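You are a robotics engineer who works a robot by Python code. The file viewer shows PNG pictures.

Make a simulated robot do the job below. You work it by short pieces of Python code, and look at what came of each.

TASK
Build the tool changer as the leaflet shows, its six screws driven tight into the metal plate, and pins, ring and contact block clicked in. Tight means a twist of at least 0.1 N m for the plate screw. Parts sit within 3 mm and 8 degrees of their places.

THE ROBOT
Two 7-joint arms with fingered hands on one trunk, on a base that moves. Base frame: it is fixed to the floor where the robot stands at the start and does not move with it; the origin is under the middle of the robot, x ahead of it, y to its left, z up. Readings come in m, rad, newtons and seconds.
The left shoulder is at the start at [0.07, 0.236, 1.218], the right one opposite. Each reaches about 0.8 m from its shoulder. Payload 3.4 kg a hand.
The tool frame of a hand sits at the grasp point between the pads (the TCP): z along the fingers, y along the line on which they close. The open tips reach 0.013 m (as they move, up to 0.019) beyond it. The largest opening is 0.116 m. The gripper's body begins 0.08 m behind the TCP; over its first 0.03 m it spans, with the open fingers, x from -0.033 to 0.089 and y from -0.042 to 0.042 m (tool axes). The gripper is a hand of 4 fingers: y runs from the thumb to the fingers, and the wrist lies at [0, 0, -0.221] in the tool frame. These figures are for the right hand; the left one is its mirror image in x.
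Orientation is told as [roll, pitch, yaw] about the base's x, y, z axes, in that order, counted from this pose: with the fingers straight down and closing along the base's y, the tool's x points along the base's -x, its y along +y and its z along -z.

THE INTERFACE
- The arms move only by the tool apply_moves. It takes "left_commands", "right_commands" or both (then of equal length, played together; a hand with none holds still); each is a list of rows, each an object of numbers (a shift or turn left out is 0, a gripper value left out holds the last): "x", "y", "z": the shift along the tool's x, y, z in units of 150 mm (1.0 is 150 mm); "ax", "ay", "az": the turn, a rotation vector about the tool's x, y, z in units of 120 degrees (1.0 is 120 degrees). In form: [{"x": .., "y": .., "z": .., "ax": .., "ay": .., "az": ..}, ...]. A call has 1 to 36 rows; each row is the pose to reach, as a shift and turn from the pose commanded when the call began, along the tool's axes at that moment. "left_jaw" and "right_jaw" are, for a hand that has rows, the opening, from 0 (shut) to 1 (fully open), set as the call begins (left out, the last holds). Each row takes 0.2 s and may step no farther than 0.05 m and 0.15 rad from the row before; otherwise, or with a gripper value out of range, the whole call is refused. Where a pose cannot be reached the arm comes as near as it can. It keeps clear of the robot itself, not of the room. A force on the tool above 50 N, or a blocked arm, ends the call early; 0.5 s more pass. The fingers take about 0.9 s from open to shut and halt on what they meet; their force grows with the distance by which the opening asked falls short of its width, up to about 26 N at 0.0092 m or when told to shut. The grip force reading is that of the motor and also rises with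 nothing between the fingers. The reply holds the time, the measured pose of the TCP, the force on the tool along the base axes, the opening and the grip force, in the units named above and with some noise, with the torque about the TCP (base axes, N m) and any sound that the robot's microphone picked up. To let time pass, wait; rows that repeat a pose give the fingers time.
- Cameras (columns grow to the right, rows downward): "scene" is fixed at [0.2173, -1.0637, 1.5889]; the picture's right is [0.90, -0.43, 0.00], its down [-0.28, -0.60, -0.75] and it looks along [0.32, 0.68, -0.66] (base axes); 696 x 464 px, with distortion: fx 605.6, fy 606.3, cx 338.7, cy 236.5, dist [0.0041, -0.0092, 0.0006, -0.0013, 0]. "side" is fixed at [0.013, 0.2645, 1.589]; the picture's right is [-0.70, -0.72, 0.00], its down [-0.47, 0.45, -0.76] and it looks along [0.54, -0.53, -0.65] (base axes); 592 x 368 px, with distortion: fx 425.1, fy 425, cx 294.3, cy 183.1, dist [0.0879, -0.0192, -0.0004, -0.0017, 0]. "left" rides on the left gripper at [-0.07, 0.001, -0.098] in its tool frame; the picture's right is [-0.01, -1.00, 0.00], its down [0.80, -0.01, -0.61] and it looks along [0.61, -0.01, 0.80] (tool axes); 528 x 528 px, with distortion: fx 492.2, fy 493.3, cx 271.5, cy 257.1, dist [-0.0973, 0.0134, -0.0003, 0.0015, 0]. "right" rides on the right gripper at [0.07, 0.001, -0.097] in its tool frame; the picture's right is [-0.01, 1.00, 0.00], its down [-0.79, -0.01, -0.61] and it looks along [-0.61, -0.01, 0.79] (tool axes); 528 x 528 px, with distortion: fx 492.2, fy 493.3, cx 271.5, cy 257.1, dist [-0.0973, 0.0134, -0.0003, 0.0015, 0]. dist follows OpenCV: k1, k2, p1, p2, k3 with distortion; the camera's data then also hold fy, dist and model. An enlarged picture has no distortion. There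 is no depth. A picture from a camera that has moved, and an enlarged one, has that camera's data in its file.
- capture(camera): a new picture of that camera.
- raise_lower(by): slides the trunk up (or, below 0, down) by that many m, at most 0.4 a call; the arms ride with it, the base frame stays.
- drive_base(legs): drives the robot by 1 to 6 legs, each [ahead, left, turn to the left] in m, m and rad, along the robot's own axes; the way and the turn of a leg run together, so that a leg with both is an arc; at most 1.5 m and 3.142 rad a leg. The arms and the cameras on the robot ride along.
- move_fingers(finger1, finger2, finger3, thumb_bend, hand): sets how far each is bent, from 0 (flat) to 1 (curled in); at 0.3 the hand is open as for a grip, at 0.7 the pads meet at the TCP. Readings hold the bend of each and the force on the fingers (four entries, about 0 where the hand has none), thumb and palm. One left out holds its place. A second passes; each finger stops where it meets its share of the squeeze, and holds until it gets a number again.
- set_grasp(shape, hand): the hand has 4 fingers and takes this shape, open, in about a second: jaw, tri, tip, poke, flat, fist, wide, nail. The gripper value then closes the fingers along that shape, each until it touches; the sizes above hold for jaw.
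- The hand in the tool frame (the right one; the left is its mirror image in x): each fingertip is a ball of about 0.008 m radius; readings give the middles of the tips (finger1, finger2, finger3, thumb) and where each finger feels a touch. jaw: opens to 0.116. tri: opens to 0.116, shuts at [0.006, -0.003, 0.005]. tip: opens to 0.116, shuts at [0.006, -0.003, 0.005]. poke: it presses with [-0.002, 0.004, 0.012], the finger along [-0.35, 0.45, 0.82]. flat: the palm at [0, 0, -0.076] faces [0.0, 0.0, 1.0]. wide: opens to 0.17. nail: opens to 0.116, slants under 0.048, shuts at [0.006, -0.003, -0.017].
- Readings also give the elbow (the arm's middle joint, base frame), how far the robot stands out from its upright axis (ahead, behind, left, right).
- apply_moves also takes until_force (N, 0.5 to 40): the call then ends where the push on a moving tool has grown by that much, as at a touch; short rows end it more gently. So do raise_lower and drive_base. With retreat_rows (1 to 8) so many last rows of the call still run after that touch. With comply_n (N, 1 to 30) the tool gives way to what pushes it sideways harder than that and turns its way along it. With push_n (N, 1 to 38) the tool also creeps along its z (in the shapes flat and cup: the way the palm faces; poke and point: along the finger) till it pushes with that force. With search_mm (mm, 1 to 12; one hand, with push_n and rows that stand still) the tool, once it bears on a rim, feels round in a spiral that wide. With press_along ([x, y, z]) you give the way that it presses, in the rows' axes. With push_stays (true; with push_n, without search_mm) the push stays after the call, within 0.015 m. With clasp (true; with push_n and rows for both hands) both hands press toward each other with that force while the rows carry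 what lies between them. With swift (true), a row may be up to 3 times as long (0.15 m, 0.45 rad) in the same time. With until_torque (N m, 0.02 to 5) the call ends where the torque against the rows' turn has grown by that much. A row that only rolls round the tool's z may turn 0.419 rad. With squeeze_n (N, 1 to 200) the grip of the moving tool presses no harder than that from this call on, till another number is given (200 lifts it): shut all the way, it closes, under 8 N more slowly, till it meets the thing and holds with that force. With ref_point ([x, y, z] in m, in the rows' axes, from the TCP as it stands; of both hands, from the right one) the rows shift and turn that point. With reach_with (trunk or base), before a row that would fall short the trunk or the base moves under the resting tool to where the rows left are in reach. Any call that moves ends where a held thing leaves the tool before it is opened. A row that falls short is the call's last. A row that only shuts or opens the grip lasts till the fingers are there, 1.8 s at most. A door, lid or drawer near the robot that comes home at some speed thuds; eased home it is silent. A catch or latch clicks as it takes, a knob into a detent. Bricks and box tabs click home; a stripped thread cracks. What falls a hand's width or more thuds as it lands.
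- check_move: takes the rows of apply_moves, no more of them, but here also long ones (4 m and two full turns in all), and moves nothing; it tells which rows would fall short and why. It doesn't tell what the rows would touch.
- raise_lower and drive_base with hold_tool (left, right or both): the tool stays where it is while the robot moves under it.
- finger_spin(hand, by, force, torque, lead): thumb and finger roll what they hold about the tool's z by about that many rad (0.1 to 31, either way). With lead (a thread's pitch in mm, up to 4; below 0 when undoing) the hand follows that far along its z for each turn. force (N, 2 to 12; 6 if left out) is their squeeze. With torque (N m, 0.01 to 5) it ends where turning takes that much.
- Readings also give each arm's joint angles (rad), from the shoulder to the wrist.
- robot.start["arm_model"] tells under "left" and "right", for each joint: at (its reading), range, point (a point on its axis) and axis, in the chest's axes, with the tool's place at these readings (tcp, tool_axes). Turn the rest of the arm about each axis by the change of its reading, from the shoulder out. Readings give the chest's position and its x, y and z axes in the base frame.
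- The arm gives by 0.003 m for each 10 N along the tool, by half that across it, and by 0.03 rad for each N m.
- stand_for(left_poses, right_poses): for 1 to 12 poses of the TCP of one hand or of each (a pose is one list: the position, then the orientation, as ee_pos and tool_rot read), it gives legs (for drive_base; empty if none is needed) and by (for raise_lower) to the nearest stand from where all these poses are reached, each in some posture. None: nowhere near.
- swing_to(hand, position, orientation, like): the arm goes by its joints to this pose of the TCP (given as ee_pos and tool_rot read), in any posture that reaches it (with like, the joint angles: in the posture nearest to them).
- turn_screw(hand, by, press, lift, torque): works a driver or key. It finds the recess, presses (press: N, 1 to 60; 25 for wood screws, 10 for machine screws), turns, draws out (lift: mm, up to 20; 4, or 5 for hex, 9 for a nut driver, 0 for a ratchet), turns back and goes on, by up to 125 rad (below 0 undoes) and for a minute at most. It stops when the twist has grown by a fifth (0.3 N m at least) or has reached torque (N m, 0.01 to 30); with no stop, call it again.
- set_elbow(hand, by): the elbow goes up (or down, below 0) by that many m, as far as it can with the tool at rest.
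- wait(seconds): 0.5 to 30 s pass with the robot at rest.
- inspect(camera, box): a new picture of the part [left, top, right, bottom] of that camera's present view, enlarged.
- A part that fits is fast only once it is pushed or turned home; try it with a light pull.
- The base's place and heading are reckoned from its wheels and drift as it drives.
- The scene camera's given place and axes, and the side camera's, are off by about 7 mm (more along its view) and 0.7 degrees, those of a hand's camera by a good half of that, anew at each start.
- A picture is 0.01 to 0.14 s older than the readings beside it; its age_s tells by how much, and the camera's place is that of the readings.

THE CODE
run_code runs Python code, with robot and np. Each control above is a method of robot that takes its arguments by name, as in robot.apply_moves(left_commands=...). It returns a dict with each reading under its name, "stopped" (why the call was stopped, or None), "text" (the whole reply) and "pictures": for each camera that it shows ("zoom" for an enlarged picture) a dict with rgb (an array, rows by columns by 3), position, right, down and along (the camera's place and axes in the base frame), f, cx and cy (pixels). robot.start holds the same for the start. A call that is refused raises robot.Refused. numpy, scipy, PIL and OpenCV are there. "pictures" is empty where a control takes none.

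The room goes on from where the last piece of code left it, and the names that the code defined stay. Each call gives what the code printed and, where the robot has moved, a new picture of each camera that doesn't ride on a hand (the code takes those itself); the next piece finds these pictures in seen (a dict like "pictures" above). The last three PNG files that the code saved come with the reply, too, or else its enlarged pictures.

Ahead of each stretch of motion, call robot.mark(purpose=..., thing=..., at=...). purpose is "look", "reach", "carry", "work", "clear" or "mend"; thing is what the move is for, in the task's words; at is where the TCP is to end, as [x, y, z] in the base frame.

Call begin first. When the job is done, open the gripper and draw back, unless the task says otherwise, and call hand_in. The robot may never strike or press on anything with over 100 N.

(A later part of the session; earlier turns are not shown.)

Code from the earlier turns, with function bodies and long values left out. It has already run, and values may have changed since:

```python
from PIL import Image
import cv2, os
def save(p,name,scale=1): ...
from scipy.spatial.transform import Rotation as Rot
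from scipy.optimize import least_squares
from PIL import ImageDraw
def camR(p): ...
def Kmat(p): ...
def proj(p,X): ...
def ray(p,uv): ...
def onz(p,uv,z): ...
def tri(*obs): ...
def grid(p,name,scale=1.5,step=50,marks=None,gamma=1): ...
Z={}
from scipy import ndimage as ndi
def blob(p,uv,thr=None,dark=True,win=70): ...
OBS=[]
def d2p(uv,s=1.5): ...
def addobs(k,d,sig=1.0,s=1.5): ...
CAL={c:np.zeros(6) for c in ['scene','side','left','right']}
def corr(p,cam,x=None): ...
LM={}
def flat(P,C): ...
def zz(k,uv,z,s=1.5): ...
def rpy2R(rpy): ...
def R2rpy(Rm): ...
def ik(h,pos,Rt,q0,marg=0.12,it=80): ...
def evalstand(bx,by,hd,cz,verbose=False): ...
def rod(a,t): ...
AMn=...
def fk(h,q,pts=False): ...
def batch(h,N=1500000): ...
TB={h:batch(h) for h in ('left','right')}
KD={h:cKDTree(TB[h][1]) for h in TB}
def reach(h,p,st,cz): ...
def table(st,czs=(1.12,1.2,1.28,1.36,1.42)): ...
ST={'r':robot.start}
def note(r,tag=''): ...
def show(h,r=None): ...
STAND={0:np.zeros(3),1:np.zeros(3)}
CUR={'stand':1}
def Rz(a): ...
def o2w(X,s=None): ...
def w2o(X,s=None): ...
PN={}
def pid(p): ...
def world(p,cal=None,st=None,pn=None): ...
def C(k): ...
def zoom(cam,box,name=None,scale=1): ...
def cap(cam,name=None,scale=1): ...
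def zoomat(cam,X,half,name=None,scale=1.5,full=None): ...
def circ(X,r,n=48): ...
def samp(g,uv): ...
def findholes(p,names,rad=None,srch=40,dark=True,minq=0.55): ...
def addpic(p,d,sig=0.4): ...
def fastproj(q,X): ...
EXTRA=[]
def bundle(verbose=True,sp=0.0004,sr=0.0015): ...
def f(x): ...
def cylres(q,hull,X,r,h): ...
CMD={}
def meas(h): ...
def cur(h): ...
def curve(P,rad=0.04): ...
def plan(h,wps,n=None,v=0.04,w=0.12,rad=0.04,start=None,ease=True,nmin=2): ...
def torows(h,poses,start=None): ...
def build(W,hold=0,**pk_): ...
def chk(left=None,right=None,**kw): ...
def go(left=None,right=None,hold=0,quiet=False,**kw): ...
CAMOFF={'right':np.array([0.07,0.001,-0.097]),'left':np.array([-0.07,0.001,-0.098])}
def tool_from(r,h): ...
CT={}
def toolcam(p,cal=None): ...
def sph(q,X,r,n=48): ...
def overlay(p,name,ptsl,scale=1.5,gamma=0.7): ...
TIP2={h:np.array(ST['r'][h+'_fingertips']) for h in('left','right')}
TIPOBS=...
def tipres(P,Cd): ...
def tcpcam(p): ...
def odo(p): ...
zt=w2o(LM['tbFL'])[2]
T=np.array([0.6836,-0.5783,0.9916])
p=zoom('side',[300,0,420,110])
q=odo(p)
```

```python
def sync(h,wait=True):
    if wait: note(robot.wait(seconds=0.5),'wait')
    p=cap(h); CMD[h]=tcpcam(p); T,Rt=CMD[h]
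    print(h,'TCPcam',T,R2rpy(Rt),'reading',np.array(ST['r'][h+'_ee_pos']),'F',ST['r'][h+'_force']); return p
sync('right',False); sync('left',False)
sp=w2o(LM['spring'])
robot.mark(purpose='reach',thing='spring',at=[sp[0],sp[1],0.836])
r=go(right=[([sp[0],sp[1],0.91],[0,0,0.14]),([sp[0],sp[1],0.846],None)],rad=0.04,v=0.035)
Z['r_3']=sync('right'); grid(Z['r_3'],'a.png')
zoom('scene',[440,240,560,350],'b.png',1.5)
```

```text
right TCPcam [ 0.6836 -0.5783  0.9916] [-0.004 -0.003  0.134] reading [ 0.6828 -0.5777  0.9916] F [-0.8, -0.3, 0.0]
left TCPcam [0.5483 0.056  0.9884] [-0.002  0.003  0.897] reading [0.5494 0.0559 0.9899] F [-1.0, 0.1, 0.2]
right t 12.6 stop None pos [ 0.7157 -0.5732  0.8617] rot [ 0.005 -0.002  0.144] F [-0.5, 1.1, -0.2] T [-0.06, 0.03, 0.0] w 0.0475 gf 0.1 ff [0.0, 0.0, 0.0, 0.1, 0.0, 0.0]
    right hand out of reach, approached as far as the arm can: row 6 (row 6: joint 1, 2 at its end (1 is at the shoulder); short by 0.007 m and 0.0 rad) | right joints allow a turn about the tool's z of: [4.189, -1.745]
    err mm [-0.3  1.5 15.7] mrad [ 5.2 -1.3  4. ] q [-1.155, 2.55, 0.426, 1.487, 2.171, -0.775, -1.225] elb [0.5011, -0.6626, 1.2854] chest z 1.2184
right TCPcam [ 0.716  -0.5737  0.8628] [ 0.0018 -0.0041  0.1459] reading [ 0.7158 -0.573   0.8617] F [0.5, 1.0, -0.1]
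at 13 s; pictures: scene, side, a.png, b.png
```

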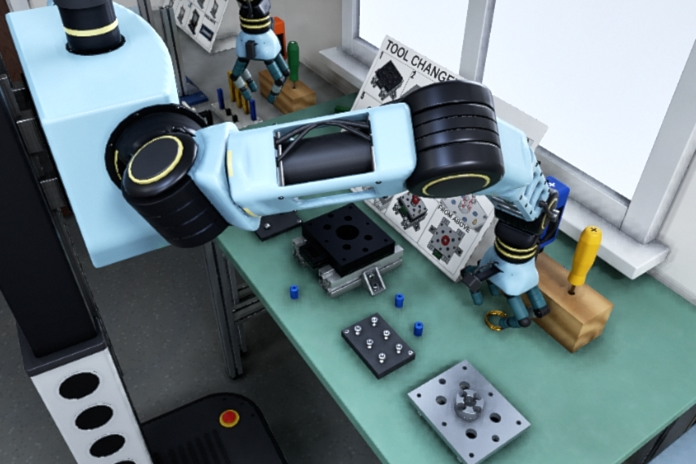

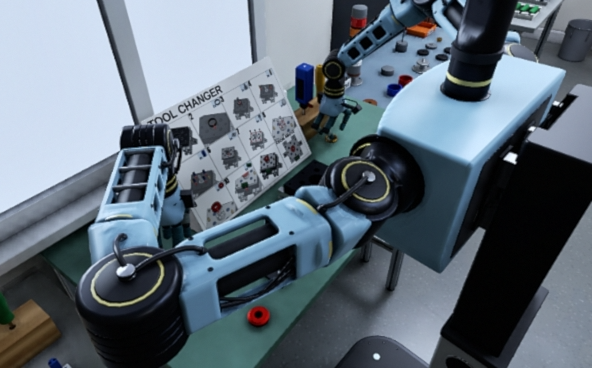

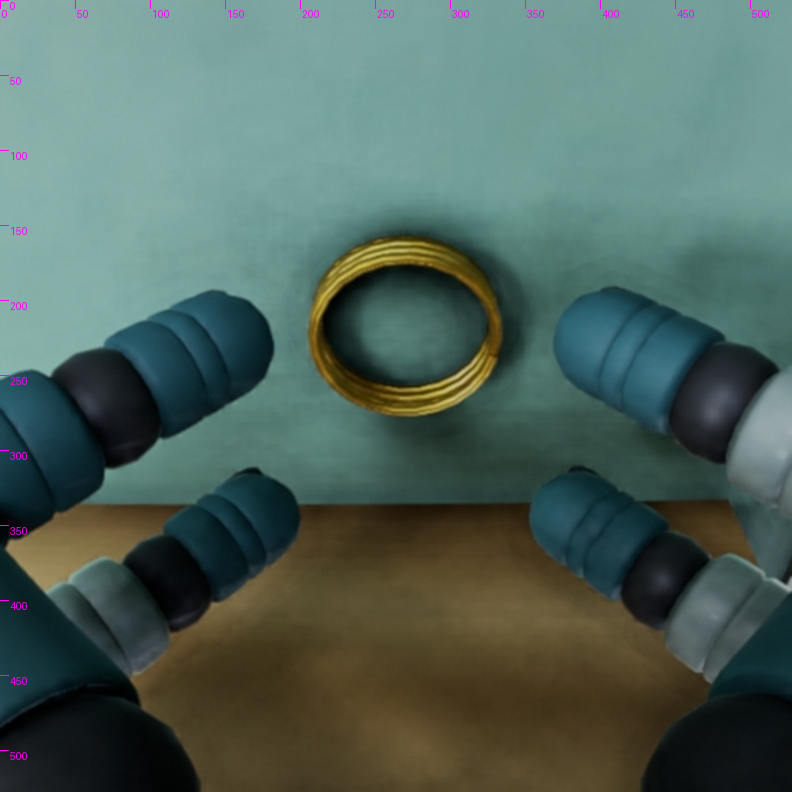

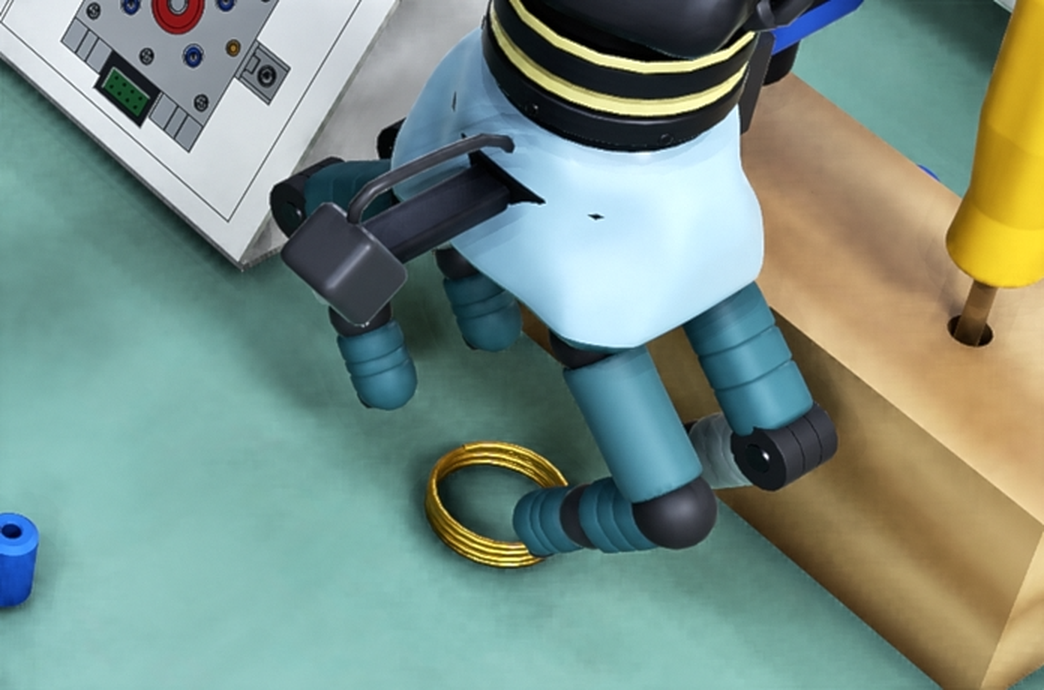

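```python
def chest(r=None):
    r=r or ST['r']; A=np.array(r['chest axes']).T; U,_,Vt=np.linalg.svd(A); return np.array(r['chest position']),U@Vt
def jac(h,q):
    T,Rc,P,A=fk(h,q,True); return T,Rc,P,np.concatenate([np.cross(A,T-P).T,0.3*A.T])
def ikfree(h,pos,Rt,q,it=30):
    q=np.array(q,float)
    for _ in range(it):
        T,Rc,P,J=jac(h,q); e=np.concatenate([pos-T,0.3*Rot.from_matrix(Rt@Rc.T).as_rotvec()])
        if np.linalg.norm(e)<1e-4: break
        dq=J.T@np.linalg.solve(J@J.T+1e-5*np.eye(6),e); q+=dq*min(1,0.2/np.abs(dq).max())
    return q,np.linalg.norm(e)
def family(h,pos,yaw,q0=None,dz=0,ch=None,show_=True,every=6):
    cp,cR=ch or chest(); cp=cp+[0,0,dz]; Rt=yaw if np.ndim(yaw)==2 else rpy2R([0,0,yaw])
    pc=cR.T@(np.array(pos)-cp); Rc=cR.T@Rt; q,e=ikfree(h,pc,Rc,q0 or ST['r'][h+'_joint angles'],100); rg=AMn[h]['rg']; out=[]
    if e>1e-3: print('no ik',e); return []
    for sg in(1,-1):
        qq=q.copy(); prev=None; L=[]
        for i in range(90):
            T,_,P,J=jac(h,qq); nv=np.linalg.svd(J)[2][-1]
            nv=nv*(np.sign(nv@prev) if prev is not None else sg); prev=nv
            mg=np.minimum(qq-rg[:,0],rg[:,1]-qq); L.append((qq.copy(),cR@P[3]+cp,mg.min(),int(mg.argmin())+1))
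            if mg.min()<-0.35: break
            qq,e=ikfree(h,pc,Rc,qq+0.06*nv)
        out=L[::-1] if sg==1 else out+L[1:]
    if show_:
        for qq,el,m,j in out[::every]:
            if m>-0.1: print('   q',np.round(qq,2),'elbow',np.round(el,3),'margin %.2f j%d'%(m,j))
    return out
print('now'); family('right',[0.716,-0.5737,0.8628],0.14)
print('spring'); family('right',[0.716,-0.5737,0.835],0.14)
print('base'); family('right',[0.558,-0.34,0.905],0.14); pass
```

```text
now
   q [-1.17  2.55  0.43  1.46  2.18 -0.79 -1.24] elbow [ 0.504 -0.656  1.287] margin -0.02 j1
spring
base
at 13 s; pictures: none, as the robot has not moved
```

```python
def family(h,pos,yaw,q0=None,dz=0,ch=None,show_=True,every=5):
    cp,cR=ch or chest(); cp=cp+[0,0,dz]; Rt=yaw if np.ndim(yaw)==2 else rpy2R([0,0,yaw])
    pc=cR.T@(np.array(pos)-cp); Rc=cR.T@Rt; q,e=ikfree(h,pc,Rc,q0 if q0 is not None else ST['r'][h+'_joint angles'],100); rg=AMn[h]['rg']; out=[]
    if e>1e-3: print('no ik',e); return []
    for sg in(1,-1):
        qq=q.copy(); prev=None; L=[]
        for i in range(70):
            T,_,P,J=jac(h,qq); nv=np.linalg.svd(J)[2][-1]
            nv=nv*(np.sign(nv@prev) if prev is not None else sg); prev=nv
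            mg=np.minimum(qq-rg[:,0],rg[:,1]-qq); L.append((qq.copy(),cR@P[3]+cp,mg.min(),int(mg.argmin())+1))
            qq,e=ikfree(h,pc,Rc,qq+0.08*nv)
        out=L[::-1] if sg==1 else out+L[1:]
    if show_:
        for qq,el,m,j in out[::every]:
            if m>-0.25: print('   q',np.round(qq,2),'elbow',np.round(el,3),'margin %.2f j%d'%(m,j))
    return out
print('now'); family('right',[0.716,-0.5737,0.8628],0.14)
print('spring'); family('right',[0.716,-0.5737,0.835],0.14)
print('base'); family('right',[0.558,-0.34,0.905],0.14); pass
```

```text
now
   q [-1.09  2.8   0.13  1.46  2.68 -0.63 -1.51] elbow [ 0.518 -0.601  1.314] margin -0.24 j2
   q [-1.12  2.67  0.28  1.46  2.39 -0.7  -1.34] elbow [ 0.511 -0.632  1.302] margin -0.10 j2
   q [-1.19  2.53  0.48  1.46  2.13 -0.81 -1.21] elbow [ 0.502 -0.662  1.282] margin -0.03 j1
   q [-1.3   2.39  0.71  1.46  1.9  -0.94 -1.13] elbow [ 0.491 -0.688  1.255] margin -0.15 j1
spring
   q [-1.18  2.81  0.14  1.41  2.69 -0.6  -1.52] elbow [ 0.525 -0.598  1.293] margin -0.25 j2
   q [-1.21  2.68  0.29  1.41  2.4  -0.66 -1.35] elbow [ 0.518 -0.627  1.282] margin -0.12 j2
   q [-1.27  2.55  0.48  1.41  2.13 -0.77 -1.22] elbow [ 0.509 -0.657  1.264] margin -0.12 j1
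   q [-1.38  2.42  0.72  1.41  1.89 -0.89 -1.14] elbow [ 0.497 -0.682  1.239] margin -0.23 j1
base
   q [-1.33  2.69  1.04  2.02  1.59 -1.09 -0.14] elbow [ 0.528 -0.61   1.265] margin -0.18 j1
at 13 s; pictures: none, as the robot has not moved
```

```python
def margin(h,p,st,cz,branch):
    bx,by,hd=st; w=Rz(hd).T@(np.array(p)+[0,0,0.221]-[bx,by,cz])
    ix=KD[h].query_ball_point(w,0.015)
    if not ix: return -9
    Q,W,E,F=[a[ix] for a in TB[h]]; sg=1 if h=='left' else -1
    ok=((E[:,1]*sg>0.17)|(E[:,0]>0.25))&((Q[:,1]>1.57) if branch else (Q[:,1]<1.57))
    if not ok.any(): return -9
    rg=AMn[h]['rg'][:4]; m=np.minimum(np.minimum(Q-rg[:,0],rg[:,1]-Q).min(1),2.007-np.arccos(-F[:,2]))
    return m[ok].max()
def table2(st,items,czs=(1.0,1.05,1.1,1.15,1.2,1.25,1.3,1.36,1.42)):
    print('stand',st,'  cz',czs)
    for h,n,p in items:
        print('  %-5s %-8s'%(h,n),' | '.join(' '.join(('%.2f'%m if m>0 else ' -- ') for m in [margin(h,p,st,cz,b) for cz in czs]) for b in (0,1)))
S1=(0.189,-0.304,0.061)
items=[('right','spring',[0.716,-0.574,0.835]),('right','u1',[0.59,-0.475,0.855]),('right','u2',[0.588,-0.542,0.855]),('right','u3',[0.44,-0.383,0.855]),('right','plate',[0.571,-0.703,0.86]),('right','base',[0.558,-0.34,0.905]),('right','baseup',[0.558,-0.34,1.0]),('right','drv',[0.798,-0.536,1.03]),('right','drvup',[0.798,-0.536,1.12]),('right','scrFL',[0.508,-0.293,1.13]),('right','tray',[0.5,-0.51,1.06]),
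('left','pis',[0.543,0.044,0.88]),('left','pin1',[0.49,-0.123,0.865]),('left','u3',[0.44,-0.383,0.855]),('left','base',[0.558,-0.34,0.93]),('left','pR',[0.566,-0.394,0.92]),('left','ball1',[0.442,-0.105,0.85]),('left','ring',[0.4,-0.007,0.845]),('left','green',[0.77,0.13,0.86])]
table2(S1,items)
print(ST['r']['stands out'])
q=odo(cap('scene')); print('trunk bottom front right',onz(q,(178,250),1.0),onz(q,(178,250),1.05),onz(q,(178,250),0.95))
print(tri((odo(cap('scene')),(97,268)),(odo(cap('side')),(443,268))))
```

```text
stand (0.189, -0.304, 0.061)   cz (1.0, 1.05, 1.1, 1.15, 1.2, 1.25, 1.3, 1.36, 1.42)
  right spring   0.50 0.58 0.63 0.60 0.78 0.85 0.89 0.93 0.61 | 0.13 0.19  --   --   --   --   --   --   -- 
  right u1       0.41 0.41 0.40 0.41 0.48 0.55 0.70 0.82 0.86 | 0.27 0.23 0.28 0.11  --   --   --   --   -- 
  right u2       0.40 0.37 0.37 0.39 0.48 0.56 0.67 0.84 0.95 | 0.38 0.38 0.32 0.32 0.18  --   --   --   -- 
  right u3        --   --   --   --  0.13 0.25 0.38 0.55 0.77 |  --   --   --   --   --   --   --   --   -- 
  right plate    0.18 0.31 0.41 0.48 0.58 0.67 0.79 0.97 1.10 | 0.51 0.51 0.51 0.54 0.59 0.44 0.13  --   -- 
  right base     0.54 0.52 0.47 0.49 0.51 0.55 0.66 0.71 0.76 |  --   --   --   --   --   --   --   --   -- 
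  right baseup   0.37 0.34 0.54 0.52 0.47 0.46 0.51 0.62 0.70 |  --   --   --   --   --   --   --   --   -- 
  right drv      0.17 0.24 0.34 0.44 0.46 0.52 0.62 0.57 0.78 |  --   --   --   --   --   --   --   --   -- 
  right drvup     --   --  0.20 0.29 0.39 0.31 0.52 0.61 0.53 |  --   --   --   --   --   --   --   --   -- 
  right scrFL    0.11 0.33 0.42 0.48 0.52 0.52 0.42 0.45 0.50 |  --   --   --   --   --   --   --   --   -- 
  right tray     0.11 0.17 0.21 0.15  --   --   --   --  0.18 | 0.18 0.31 0.26 0.16  --   --   --   --  0.14
  left  pis      0.30 0.36 0.37 0.39 0.45 0.52 0.63 0.80 0.86 | 0.45 0.41 0.39 0.39 0.42 0.28  --   --   -- 
  left  pin1     0.19 0.14 0.12 0.14 0.22 0.31 0.44 0.61 0.79 | 0.17 0.13  --  0.12 0.11  --   --   --   -- 
  left  u3       0.39 0.33 0.40 0.37 0.37 0.40 0.38 0.40 0.31 |  --   --   --   --   --   --   --   --   -- 
  left  base     0.49 0.53 0.45 0.53 0.56 0.50 0.51 0.19 0.45 |  --   --   --   --   --   --   --   --   -- 
  left  pR       0.35 0.30 0.35 0.28 0.33 0.34 0.32 0.25  --  |  --   --   --   --   --   --   --   --   -- 
  left  ball1     --   --   --   --   --  0.20 0.32 0.53 0.70 |  --   --   --   --   --   --   --   --   -- 
  left  ring      --   --   --   --   --  0.11 0.24 0.47 0.69 |  --   --   --   --   --   --   --   --   -- 
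  left  green    0.38 0.49 0.57 0.65 0.62 0.45  --   --   --  |  --   --   --   --   --   --   --   --   -- 
[0.564, 0.263, 0.571, 0.451]
trunk bottom front right [ 0.2703 -0.3679  1.    ] [ 0.265  -0.4258  1.05  ] [ 0.2756 -0.31    0.95  ]
(array([ 0.1669, -0.2886,  0.9456]), [14.06, 14.06])
at 13 s; pictures: none, as the robot has not moved
```

```python
def fkw(h,q,ch=None):
    cp,cR=ch or chest(); T,Rt,P,A=fk(h,q,True); return cR@T+cp,cR@Rt,P@cR.T+cp
def flip(q): q=np.array(q,float).copy(); q[0]+=np.pi; q[1]=np.pi-q[1]; q[2]-=np.pi; return q
qn=np.array(ST['r']['right_joint angles'])
print('normal branch at spring'); F=family('right',[0.716,-0.5737,0.835],0.14,q0=flip(qn))
print('normal branch above spring'); F=family('right',[0.69,-0.58,0.98],0.14,q0=flip(qn))
print('flipped at A'); FA=family('right',[0.58,-0.68,1.03],0.14)
print('normal at A'); FB=family('right',[0.58,-0.68,1.03],0.14,q0=[1.6,1.3,-1.6,1.9,1.8,-1.5,-1.2])
```

```text
normal branch at spring
   q [ 1.87  0.59 -2.66  1.41  2.13 -0.77 -1.22] elbow [ 0.509 -0.656  1.264] margin -0.09 j3
   q [ 1.76  0.72 -2.42  1.41  1.89 -0.89 -1.14] elbow [ 0.497 -0.682  1.239] margin 0.14 j3
   q [ 1.61  0.82 -2.16  1.41  1.7  -1.02 -1.1 ] elbow [ 0.485 -0.699  1.211] margin 0.41 j3
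   q [ 1.42  0.88 -1.87  1.41  1.54 -1.15 -1.1 ] elbow [ 0.474 -0.709  1.182] margin 0.69 j3
   q [ 1.22  0.9  -1.58  1.41  1.4  -1.26 -1.11] elbow [ 0.463 -0.713  1.153] margin 0.75 j6
   q [ 1.02  0.88 -1.29  1.41  1.26 -1.37 -1.14] elbow [ 0.453 -0.711  1.124] margin 0.63 j6
   q [ 0.84  0.82 -1.    1.41  1.11 -1.49 -1.19] elbow [ 0.442 -0.703  1.094] margin 0.52 j6
   q [ 0.68  0.72 -0.72  1.41  0.93 -1.6  -1.26] elbow [ 0.433 -0.686  1.063] margin 0.40 j6
   q [ 0.56  0.58 -0.47  1.41  0.73 -1.72 -1.36] elbow [ 0.425 -0.66   1.034] margin 0.29 j6
   q [ 0.49  0.42 -0.25  1.41  0.5  -1.81 -1.49] elbow [ 0.419 -0.626  1.01 ] margin 0.20 j6
   q [ 0.46  0.25 -0.05  1.41  0.25 -1.87 -1.65] elbow [ 0.418 -0.586  0.994] margin 0.14 j6
   q [ 0.47  0.07  0.14  1.41  0.   -1.89 -1.81] elbow [ 0.42  -0.544  0.989] margin 0.12 j6
   q [ 0.51 -0.1   0.33  1.41 -0.25 -1.87 -1.98] elbow [ 0.426 -0.502  0.994] margin 0.14 j6
   q [ 0.59 -0.26  0.54  1.41 -0.5  -1.81 -2.13] elbow [ 0.436 -0.464  1.01 ] margin 0.14 j2
normal branch above spring
   q [ 0.63  0.55 -0.21  1.7   0.72 -2.18 -1.34] elbow [ 0.44  -0.657  1.045] margin -0.17 j6
   q [ 0.7   0.73 -0.4   1.7   0.95 -2.06 -1.21] elbow [ 0.437 -0.693  1.074] margin -0.05 j6
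   q [ 0.83  0.88 -0.63  1.7   1.15 -1.92 -1.12] elbow [ 0.435 -0.72   1.11 ] margin 0.09 j6
   q [ 1.01  0.99 -0.9   1.7   1.3  -1.78 -1.07] elbow [ 0.434 -0.736  1.145] margin 0.22 j6
   q [ 1.22  1.06 -1.19  1.7   1.42 -1.67 -1.04] elbow [ 0.435 -0.745  1.176] margin 0.34 j6
   q [ 1.45  1.08 -1.48  1.7   1.52 -1.57 -1.03] elbow [ 0.435 -0.748  1.204] margin 0.44 j6
   q [ 1.69  1.08 -1.77  1.7   1.61 -1.47 -1.03] elbow [ 0.437 -0.747  1.232] margin 0.54 j6
   q [ 1.91  1.04 -2.06  1.7   1.72 -1.36 -1.04] elbow [ 0.438 -0.742  1.261] margin 0.50 j3
   q [ 2.12  0.96 -2.34  1.7   1.85 -1.24 -1.07] elbow [ 0.441 -0.73   1.293] margin 0.22 j3
   q [ 2.28  0.83 -2.6   1.7   2.02 -1.1  -1.13] elbow [ 0.445 -0.71   1.328] margin -0.03 j3
   q [ 2.39  0.67 -2.81  1.7   2.23 -0.96 -1.23] elbow [ 0.45  -0.679  1.361] margin -0.24 j3
flipped at A
   q [ 2.88  1.69 -2.72  2.06  1.55 -1.77 -1.2 ] elbow [ 0.306 -0.8    1.193] margin -0.15 j3
   q [ 2.59  1.64 -2.46  2.06  1.58 -1.72 -1.2 ] elbow [ 0.304 -0.801  1.206] margin 0.11 j3
   q [ 2.3   1.63 -2.18  2.06  1.6  -1.7  -1.2 ] elbow [ 0.303 -0.802  1.213] margin 0.31 j6
   q [ 2.02  1.62 -1.9   2.06  1.61 -1.68 -1.2 ] elbow [ 0.303 -0.802  1.217] margin 0.33 j6
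   q [ 1.73  1.62 -1.62  2.06  1.62 -1.67 -1.2 ] elbow [ 0.302 -0.802  1.221] margin 0.34 j6
   q [ 1.45  1.62 -1.34  2.06  1.63 -1.66 -1.2 ] elbow [ 0.302 -0.802  1.224] margin 0.35 j6
   q [ 1.16  1.62 -1.07  2.06  1.64 -1.64 -1.2 ] elbow [ 0.302 -0.802  1.228] margin 0.37 j6
   q [ 0.87  1.64 -0.79  2.06  1.65 -1.62 -1.21] elbow [ 0.301 -0.802  1.233] margin 0.38 j6
   q [ 0.58  1.67 -0.52  2.06  1.67 -1.59 -1.21] elbow [ 0.3   -0.801  1.243] margin 0.42 j6
   q [ 0.3   1.76 -0.29  2.06  1.74 -1.49 -1.22] elbow [ 0.299 -0.797  1.27 ] margin 0.45 j4
   q [ 0.11  1.98 -0.22  2.06  1.89 -1.3  -1.27] elbow [ 0.302 -0.781  1.325] margin 0.45 j4
   q [-0.    2.22 -0.25  2.06  2.09 -1.09 -1.37] elbow [ 0.312 -0.749  1.378] margin 0.35 j2
   q [-0.09  2.44 -0.3   2.06  2.31 -0.92 -1.51] elbow [ 0.327 -0.709  1.419] margin 0.13 j2
   q [-0.17  2.63 -0.35  2.06  2.57 -0.8  -1.7 ] elbow [ 0.345 -0.667  1.445] margin -0.06 j2
   q [-0.25  2.8  -0.41  2.06  2.84 -0.73 -1.91] elbow [ 0.363 -0.626  1.459] margin -0.23 j2
normal at A
   q [-0.24  2.79 -0.41  2.06  2.83 -0.73 -1.91] elbow [ 0.362 -0.627  1.458] margin -0.23 j2
   q [-0.17  2.62 -0.35  2.06  2.56 -0.81 -1.7 ] elbow [ 0.344 -0.668  1.444] margin -0.06 j2
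   q [-0.09  2.43 -0.29  2.06  2.31 -0.93 -1.51] elbow [ 0.326 -0.71   1.418] margin 0.13 j2
   q [-0.    2.21 -0.24  2.06  2.08 -1.1  -1.37] elbow [ 0.311 -0.75   1.377] margin 0.36 j2
   q [ 0.11  1.97 -0.22  2.06  1.89 -1.3  -1.27] elbow [ 0.302 -0.781  1.323] margin 0.45 j4
   q [ 0.3   1.76 -0.29  2.06  1.74 -1.5  -1.22] elbow [ 0.299 -0.798  1.268] margin 0.45 j4
   q [ 0.59  1.67 -0.53  2.06  1.67 -1.59 -1.21] elbow [ 0.3   -0.801  1.243] margin 0.42 j6
   q [ 0.88  1.64 -0.8   2.06  1.65 -1.62 -1.21] elbow [ 0.301 -0.802  1.233] margin 0.38 j6
   q [ 1.17  1.62 -1.07  2.06  1.63 -1.64 -1.2 ] elbow [ 0.302 -0.802  1.228] margin 0.36 j6
   q [ 1.45  1.62 -1.35  2.06  1.63 -1.66 -1.2 ] elbow [ 0.302 -0.802  1.224] margin 0.35 j6
   q [ 1.74  1.62 -1.63  2.06  1.62 -1.67 -1.2 ] elbow [ 0.302 -0.802  1.221] margin 0.34 j6
   q [ 2.03  1.62 -1.91  2.06  1.61 -1.68 -1.2 ] elbow [ 0.303 -0.802  1.217] margin 0.33 j6
   q [ 2.31  1.63 -2.19  2.06  1.6  -1.7  -1.2 ] elbow [ 0.303 -0.802  1.213] margin 0.31 j6
   q [ 2.6   1.65 -2.46  2.06  1.58 -1.72 -1.2 ] elbow [ 0.304 -0.801  1.206] margin 0.10 j3
   q [ 2.89  1.69 -2.73  2.06  1.55 -1.77 -1.2 ] elbow [ 0.306 -0.8    1.192] margin -0.16 j3
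at 13 s; pictures: none, as the robot has not moved
```

```python
robot.mark(purpose='mend',thing='spring',at=[0.59,-0.67,1.03])
W=[([0.712,-0.575,0.95],None),([0.59,-0.67,1.03],None)]
chk(right=W)
r=go(right=W,rad=0.05)
qa=np.array(r['right_joint angles']); cp,cR=chest()
qb,e=ikfree('right',cR.T@(np.array([0.69,-0.58,0.97])-cp),cR.T@rpy2R([0,0,0.14]),[1.35,1.07,-1.35,1.7,1.47,-1.6,-1.03]); print(qb,e)
for s in np.linspace(0,1,11):
    T,Rt,P=fkw('right',qa+(qb-qa)*s); print(round(s,1),T,R2rpy(Rt),P[3])
```

```text
9 rows: every row is in reach
right fingertips at the last pose, as now bent (base frame): [[0.566, -0.645, 1.044], [0.604, -0.639, 1.044], [0.612, -0.695, 1.044], [0.574, -0.701, 1.044]]
right t 15.6 stop None pos [ 0.5904 -0.6708  1.0303] rot [ 0.005 -0.004  0.144] F [-0.2, 0.4, 0.3] T [0.03, 0.0, -0.03] w 0.0475 gf 0.0 ff [0.0, 0.1, 0.1, 0.1, 0.0, 0.0]
    right joints allow a turn about the tool's z of: [4.538, -1.745]
    err mm [ 0.4 -0.8  0.3] mrad [ 3.2  0.5 -1.9] q [0.03, 1.911, -0.098, 2.053, 1.85, -1.353, -1.223] elb [0.3123, -0.7909, 1.3075] chest z 1.2177
[ 1.3374  1.0732 -1.3588  1.6979  1.4635 -1.5902 -1.039 ] 9.303737980854492e-05
0.0 [ 0.5874 -0.6687  1.0306] [ 0.0032 -0.0051  0.1423] [ 0.3102 -0.7857  1.3081]
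0.1 [ 0.59   -0.6811  1.0219] [ 0.0429 -0.0202  0.0682] [ 0.3023 -0.7937  1.2855]
0.2 [ 0.5937 -0.6861  1.0103] [ 0.0845 -0.0245  0.0133] [ 0.3002 -0.7988  1.2621]
0.3 [ 0.5995 -0.6841  0.9974] [ 0.1229 -0.0207 -0.0214] [ 0.3039 -0.8011  1.2393]
0.4 [ 0.6076 -0.6759  0.9847] [ 0.1536 -0.0121 -0.0363] [ 0.3132 -0.8005  1.2185]
0.5 [ 0.618  -0.6628  0.9737] [ 0.1727 -0.0019 -0.0329] [ 0.3273 -0.7973  1.2008]
0.6 [ 0.6302 -0.6462  0.9653] [ 0.177   0.0069 -0.0141] [ 0.3454 -0.7915  1.1874]
0.7 [ 0.6437 -0.628   0.9603] [0.1637 0.0124 0.0167] [ 0.3664 -0.7832  1.1791]
0.8 [ 0.6583 -0.6098  0.9593] [0.1306 0.0134 0.0554] [ 0.3892 -0.7728  1.1764]
0.9 [ 0.6737 -0.5934  0.9624] [0.0763 0.0094 0.0978] [ 0.4123 -0.7605  1.1796]
1.0 [ 0.6899 -0.58    0.97  ] [-0.      0.      0.1401] [ 0.4346 -0.7466  1.1887]
at 16 s; pictures: scene, side
```

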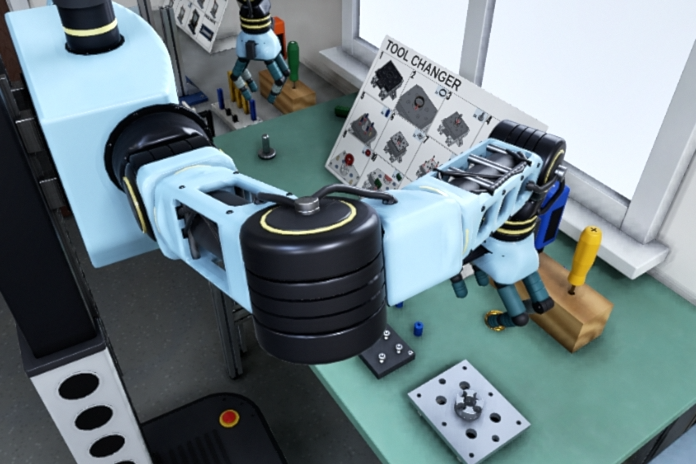

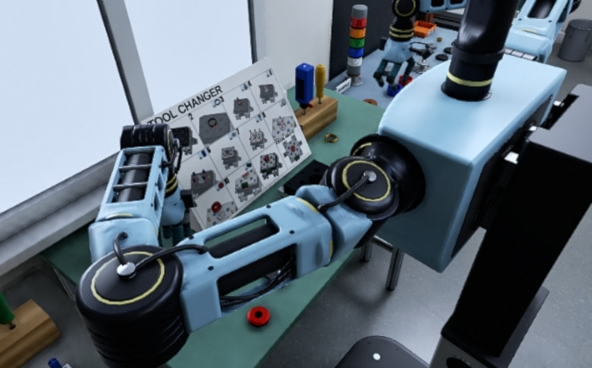

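```python
robot.mark(purpose='reach',thing='spring',at=[0.69,-0.58,0.97])
r=note(robot.swing_to(hand='right',position=[0.69,-0.58,0.97],orientation=[0,0,0.14],like=[float(x) for x in qb]),'swing'); show('right'); print(r['right_joint angles'],r['right_elbow'])
p=sync('right')
W=[([sp[0],sp[1],0.91],[0,0,0.14]),([sp[0],sp[1],0.843],None)]
chk(right=W+[([sp[0],sp[1],0.828],None)])
```

```text
right t 17.9 stop None pos [ 0.6897 -0.5799  0.9692] rot [-0.002  0.001  0.138] F [0.4, -0.4, 0.1] T [0.0, -0.02, 0.01] w 0.0475 gf 0.0 ff [0.1, 0.0, 0.1, 0.0, 0.0, 0.0]
[1.297, 1.077, -1.306, 1.719, 1.445, -1.613, -1.025] [0.4328, -0.7499, 1.1878]
right TCPcam [ 0.6919 -0.5804  0.9698] [-0.0001 -0.0013  0.1387] reading [ 0.6901 -0.5799  0.9692] F [-0.3, 0.2, 0.9]
6 rows: every row is in reach
right fingertips at the last pose, as now bent (base frame): [[0.691, -0.549, 0.842], [0.729, -0.544, 0.842], [0.737, -0.599, 0.842], [0.699, -0.606, 0.842]]
at 18 s; pictures: scene, side
```

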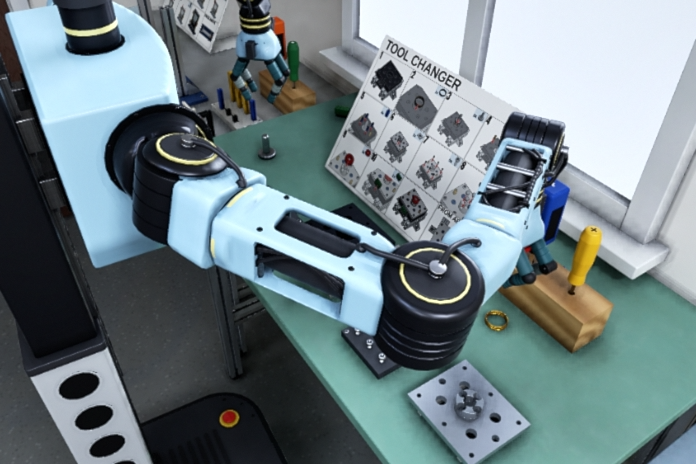

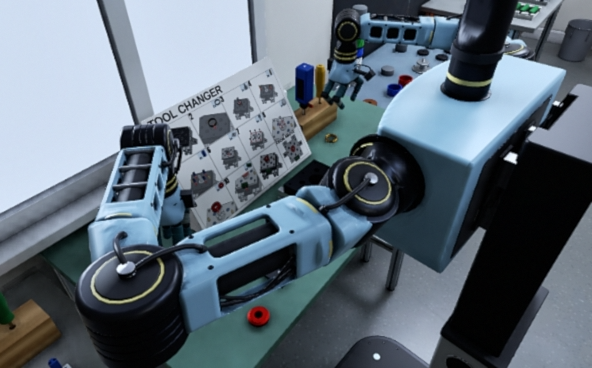

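```python
def hullof(mask):
    ys,xs=np.nonzero(mask); return cv2.convexHull(np.c_[xs,ys].astype(np.float32)).reshape(-1,2)
def biggest(m,near=None):
    m=ndi.binary_closing(m,iterations=1); lab,n=ndi.label(m); sz=ndi.sum(m,lab,range(1,n+1))
    if near is not None:
        cm=np.array(ndi.center_of_mass(m,lab,range(1,n+1)))[:,::-1]; sz=np.where(sz>0.15*sz.max(),-np.linalg.norm(cm-near,axis=1),-1e9)
    return lab==1+int(np.argmax(sz))
def gold(p): a=p['rgb'].astype(float); return (a[...,0]-a[...,2]>12)&(a[...,2]<0.62*a[...,0])
def fitspring(p,X):
    q=C(p); c=proj(q,X)[0]; R_=np.linalg.norm(proj(q,circ(X,0.024))-c,axis=1).max(); H,W=p['rgb'].shape[:2]
    m=biggest(gold(p)&(np.hypot(*(np.mgrid[:H,:W]-c[::-1][:,None,None]))<R_)); hull=hullof(m)
    s=least_squares(lambda x:cylres(q,hull,np.array([x[0],x[1],X[2]]),x[2],0.008),[X[0],X[1],0.018],x_scale=1e-3)
    print('spring fit',w2o([s.x[0],s.x[1],X[2]]),s.x[2],np.abs(s.fun).max()); return proj(q,[s.x[0],s.x[1],X[2]])[0]
addpic(Z['r_3'],dict(spring=fitspring(Z['r_3'],LM['spring'])),0.4)
p=zoomat('right',LM['spring'],0.03); addpic(p,dict(spring=fitspring(p,LM['spring'])),0.7)
bundle(); sp=w2o(LM['spring']); print(sp)
robot.mark(purpose='reach',thing='spring',at=[sp[0],sp[1],0.836])
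r=go(right=[([sp[0],sp[1],0.91],[0,0,0.14]),([sp[0],sp[1],0.842],None)],rad=0.04,v=0.035)
Z['r_4']=sync('right'); grid(Z['r_4'],'a.png'); fitspring(Z['r_4'],LM['spring'])
```

```text
spring fit [ 0.717  -0.575   0.8444] 0.01846533870984248 1.2113238396390784
spring fit [ 0.7172 -0.5742  0.8444] 0.018272925870209775 1.3403610700614763
scene [-2.1825 -5.2211 -6.4667 -7.5197  5.0748  5.1452] sd [1.7 1.4 1.5 1.3 1.6 1.6]
side [-1.4534 -2.4532 -5.2736 -5.1788  2.7869 -1.0024] sd [1.6 1.5 1.4 1.3 1.8 1.6]
left [ 5.253  -2.9391 -2.1322  2.5801 -7.2799  0.8177] sd [0.4 0.5 0.8 1.8 1.7 1.7]
right [-1.5025 -3.112  -9.2831  2.5048 -0.1653  2.9469] sd [0.3 0.4 1.  1.6 1.7 1.7]
stand {1: array([ 0.0073, -0.0047,  0.0003])} centre(odom) [ 0.5587 -0.3401  0.9082]
pose noise rms [0.2072 0.1388 0.0279 0.6674 0.976  0.4521]
bad []
[ 0.7165 -0.5748  0.8448]
right t 20.1 stop None pos [ 0.7151 -0.5725  0.8417] rot [0.    0.003 0.138] F [-0.6, 0.7, 0.0] T [0.02, -0.04, -0.01] w 0.0475 gf 0.1 ff [0.1, 0.0, 0.1, 0.1, 0.0, 0.1]
    right joints allow a turn about the tool's z of: [4.189, -1.92]
    err mm [-1.4  2.3 -0.3] mrad [-0.4  3.  -2. ] q [1.1, 0.904, -1.377, 1.447, 1.306, -1.358, -1.105] elb [0.456, -0.7181, 1.1386] chest z 1.2201
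right TCPcam [ 0.7159 -0.5738  0.8427] [-0.0004  0.0006  0.1382] reading [ 0.7151 -0.5725  0.8417] F [-0.3, -0.3, 0.5]
spring fit [ 0.7161 -0.5745  0.8448] 0.018359816897799065 0.7666232305385279
at 21 s; pictures: scene, side, a.png
```

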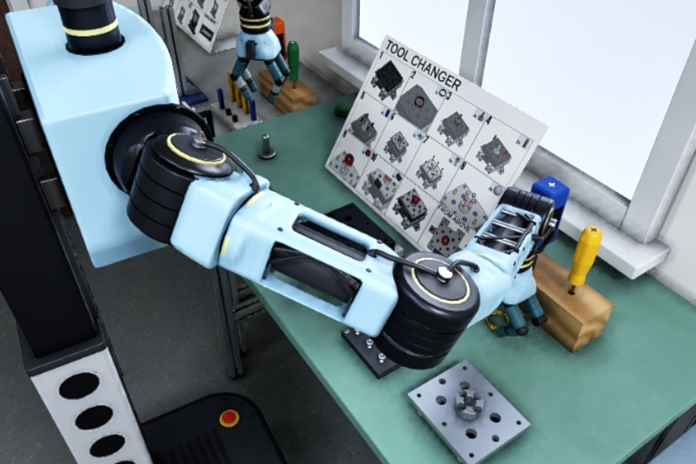

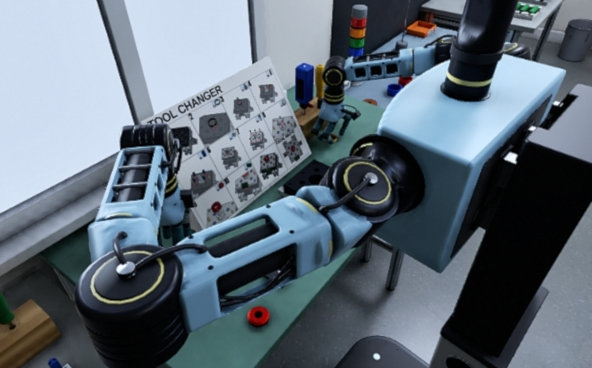

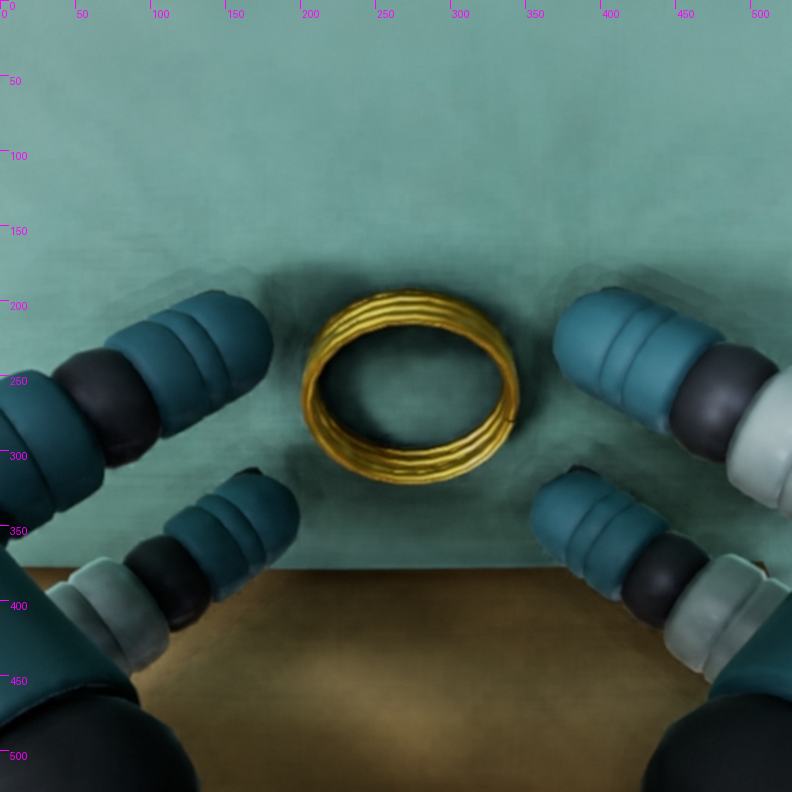

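```python
r=go(right=[([0.7161,-0.5745,0.828],None)],v=0.002,ease=False,until_force=3)
print(r['text'])
```

```text
right t 22.4 stop stopped in row 7 (right hand): the force on the tool changed by as much as was asked; the commanded pose now lies on the row's line, as far along as the tool got pos [ 0.7128 -0.5731  0.8345] rot [ 0.    -0.001  0.138] F [0.5, 0.1, 1.5] T [0.0, -0.01, 0.0] w 0.0471 gf 0.0 ff [0.1, 0.3, 0.7, 0.0, 0.4, 0.0]
    right joints allow a turn about the tool's z of: [4.189, -1.92] | stopped in row 7 (right hand): the force on the tool changed by as much as was asked; the commanded pose now lies on the row's line, as far along as the tool got
    err mm [-3.3  1.4  6.5] mrad [ 0.7 -1.6 -0.2] q [1.087, 0.901, -1.379, 1.438, 1.299, -1.342, -1.108] elb [0.454, -0.7198, 1.1274] chest z 1.22
t: 22.4
left_ee_pos: [0.5494, 0.056, 0.9898]
left_tool_rot: [-0.002, 0.003, 0.897]
left_force: [0.2, 0.5, 0.0]
left_wrist_torque: [0.01, 0.04, -0.02]
left_gripper_width: 0.0359
left_finger_force: 0.0
left_shape: tip
left_bend: [0.58, 0.58, 0.58, 0.57]
left_finger forces: [0.0, 0.0, 0.0, 0.0, 0.1, 0.0]
left_fingertips: [[-0.0191, 0.0242, 0.0033], [0.0192, 0.0247, 0.0032], [0.0185, -0.0252, 0.005], [-0.0187, -0.0252, 0.0044]]
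left_joint angles: [1.979, 1.447, -2.021, 2.147, -1.553, 1.503, -0.045]
left_elbow: [0.2864, 0.2089, 1.2324]
right_ee_pos: [0.7128, -0.5731, 0.8345]
right_tool_rot: [0.0, -0.001, 0.138]
right_force: [0.5, 0.1, 1.5]
right_wrist_torque: [0.0, -0.01, 0.0]
right_gripper_width: 0.0471
right_finger_force: 0.0
right_shape: nail
right_bend: [0.58, 0.58, 0.58, 0.48]
right_finger forces: [0.1, 0.3, 0.7, 0.0, 0.4, 0.0]
right_fingertips: [[0.0191, 0.0277, -0.0143], [-0.019, 0.0284, -0.0142], [-0.0186, -0.0279, -0.0156], [0.0194, -0.0272, -0.0139]]
right_touch: [-, [-0.0195, 0.0281, -0.0035], [-0.0187, -0.0283, -0.004], [0.0175, -0.0284, -0.0036]]
right_joint angles: [1.087, 0.901, -1.379, 1.438, 1.299, -1.342, -1.108]
right_elbow: [0.454, -0.7198, 1.1274]
right joints allow a turn about the tool's z of: [4.189, -1.92]
trunk travel left (down, up): [-0.725, 0.215]
robot x, y, heading: [0.1861, -0.3009, 0.058]
stands out: [0.56, 0.263, 0.571, 0.5]
chest position: [0.1903, -0.2982, 1.22]
chest axes: [[0.9982, 0.06, -0.0023], [-0.06, 0.9982, -0.0003], [0.0023, 0.0005, 1.0]]
stopped in row 7 (right hand): the force on the tool changed by as much as was asked; the commanded pose now lies on the row's line, as far along as the tool got
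at 22 s; pictures: scene, side
```

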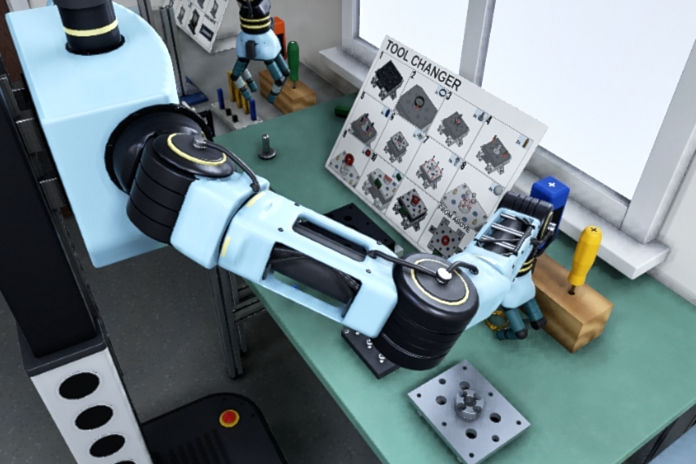

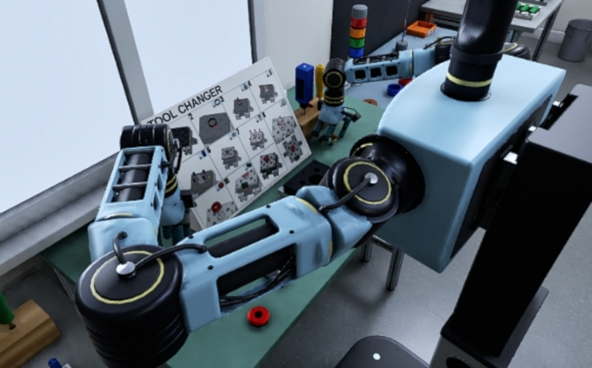

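```python
p=sync('right',False); fitspring(p,LM['spring'])
robot.mark(purpose='reach',thing='spring',at=[0.716,-0.5745,0.834])
Z0=dict(x=0,y=0,z=0)
r=note(robot.apply_moves(right_commands=[Z0]*5,right_jaw=0,squeeze_n=5,push_n=3),'shut'); show('right'); print(r['right_fingertips'],r.get('right_touch'))
p=sync('right',False); fitspring(p,LM['spring']); grid(p,'a.png')
```

```text
right TCPcam [ 0.7157 -0.5747  0.8357] [-0.0006 -0.0016  0.1385] reading [ 0.7128 -0.5731  0.8345] F [0.5, 0.1, 1.5]
spring fit [ 0.7162 -0.5748  0.8448] 0.018346033506181338 1.3578611921333845
right t 25.1 stop None pos [ 0.7132 -0.573   0.8348] rot [ 0.    -0.001  0.138] F [-1.3, 0.1, 2.2] T [0.0, -0.03, -0.02] w 0.0124 gf 4.7 ff [7.1, 6.0, 6.9, 0.1, 5.3, 0.0]
    right joints allow a turn about the tool's z of: [4.189, -1.92]
[[0.0196, 0.0149, -0.0182], [-0.0195, 0.0156, -0.0171], [-0.0191, -0.0155, -0.0175], [0.0188, -0.0128, -0.0178]] [[0.0134, 0.0127, -0.0109], [-0.0141, 0.0128, -0.0102], [-0.0149, -0.012, -0.0109], [0.0142, -0.0103, -0.0101]]
right TCPcam [ 0.7162 -0.5744  0.8359] [-0.0003 -0.0021  0.1382] reading [ 0.7132 -0.573   0.8348] F [-1.3, 0.1, 2.2]
spring fit [ 0.7253 -0.5723  0.8448] 0.015539875255236769 32.4469284764327
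at 25 s; pictures: scene, side, a.png
```

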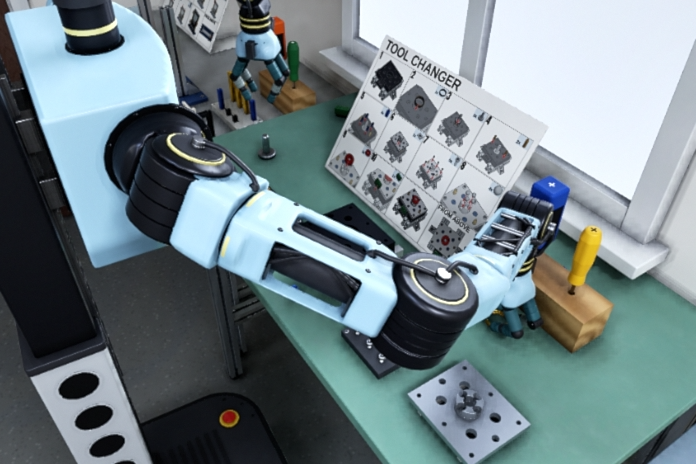

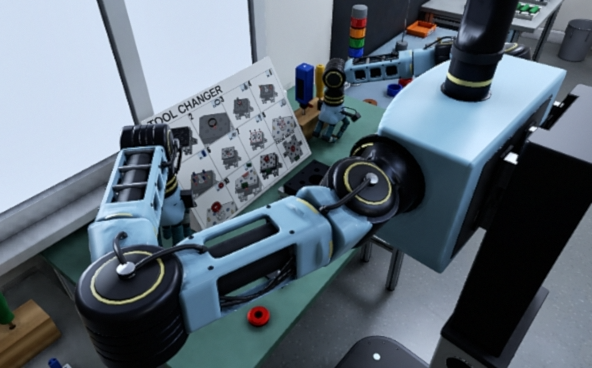

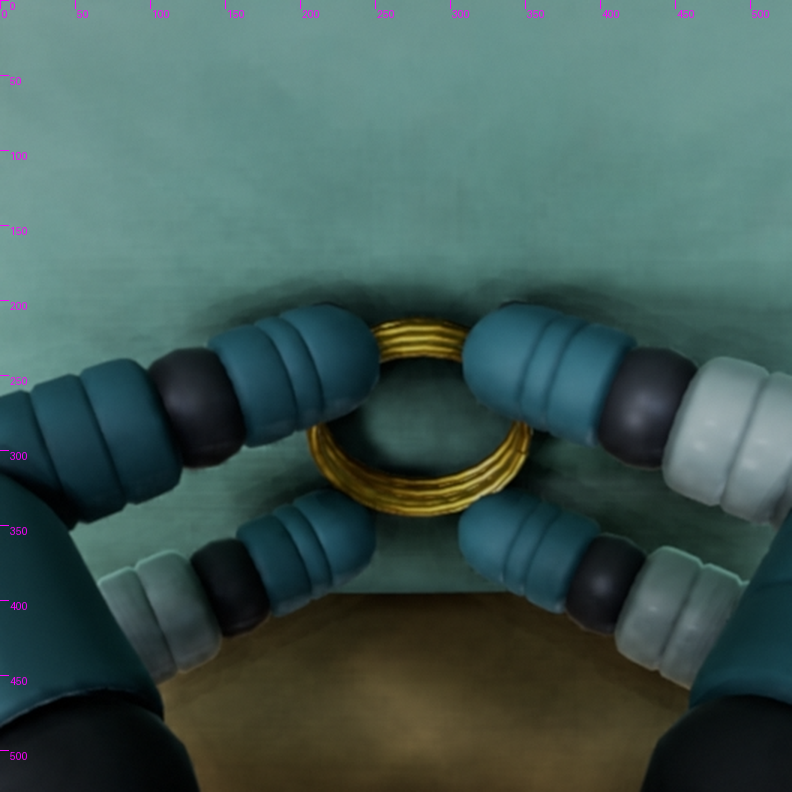

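```python
c=w2o(LM['c']); T,Rt=CMD['right']
robot.mark(purpose='carry',thing='spring',at=[c[0],c[1],0.905])
r=go(right=[(T+[0,0,0.024],None)],v=0.008,ease=False)
print(r['right_fingertips'],r.get('right_touch'))
W=[([T[0]-0.005,T[1],0.95],None),([c[0]+0.02,c[1]-0.05,0.965],[0,0,0.14]),([c[0],c[1],0.935],None)]
chk(right=W+[([c[0],c[1],0.9],None)])
if min(np.array(r['right_finger forces'])[[0,1,2,4]])>1.5 and r['right_gripper_width']>0.009:
    r=go(right=W,rad=0.05,v=0.035)
p=sync('right'); grid(p,'a.png',gamma=0.7); Z['r_5']=p
```

```text
right t 26.4 stop None pos [ 0.7156 -0.5763  0.8597] rot [ 0.    -0.001  0.138] F [-0.5, 0.9, -0.2] T [-0.02, 0.0, 0.0] w 0.0121 gf 3.8 ff [6.5, 7.1, 5.5, 0.0, 4.8, 0.1]
    right joints allow a turn about the tool's z of: [4.189, -1.92]
    err mm [-0.6 -1.9 -0.2] mrad [ 0.1  1.1 -0.2] q [1.115, 0.927, -1.356, 1.48, 1.314, -1.393, -1.101] elb [0.4491, -0.7215, 1.1447] chest z 1.2177
[[0.0196, 0.0149, -0.0182], [-0.0195, 0.0156, -0.0171], [-0.0191, -0.0155, -0.0175], [0.0188, -0.0128, -0.0178]] [[0.0139, 0.0113, -0.0095], [-0.0138, 0.0133, -0.0106], [-0.0149, -0.0122, -0.0094], [0.013, -0.0101, -0.0097]]
12 rows: every row is in reach
right fingertips at the last pose, as now bent (base frame): [[0.536, -0.328, 0.917], [0.574, -0.323, 0.916], [0.578, -0.353, 0.917], [0.54, -0.356, 0.917]]
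right t 29.5 stop None pos [ 0.5578 -0.3419  0.9335] rot [-0.005  0.003  0.143] F [0.2, -0.2, -0.7] T [0.01, 0.01, 0.03] w 0.0113 gf 2.9 ff [4.9, 6.5, 4.4, 0.0, 4.0, 0.0]
    right joints allow a turn about the tool's z of: [3.316, -2.793]
    err mm [-0.9 -1.8 -1.5] mrad [-5.4  2.3  3. ] q [1.201, 0.572, -1.412, 2.056, 1.276, -1.676, -0.209] elb [0.5069, -0.6435, 1.1344] chest z 1.2179
right TCPcam [ 0.5582 -0.3415  0.9349] [-0.0033  0.0022  0.1461] reading [ 0.5578 -0.3418  0.9335] F [-0.3, -0.1, -0.3]
at 30 s; pictures: scene, side, a.png
```

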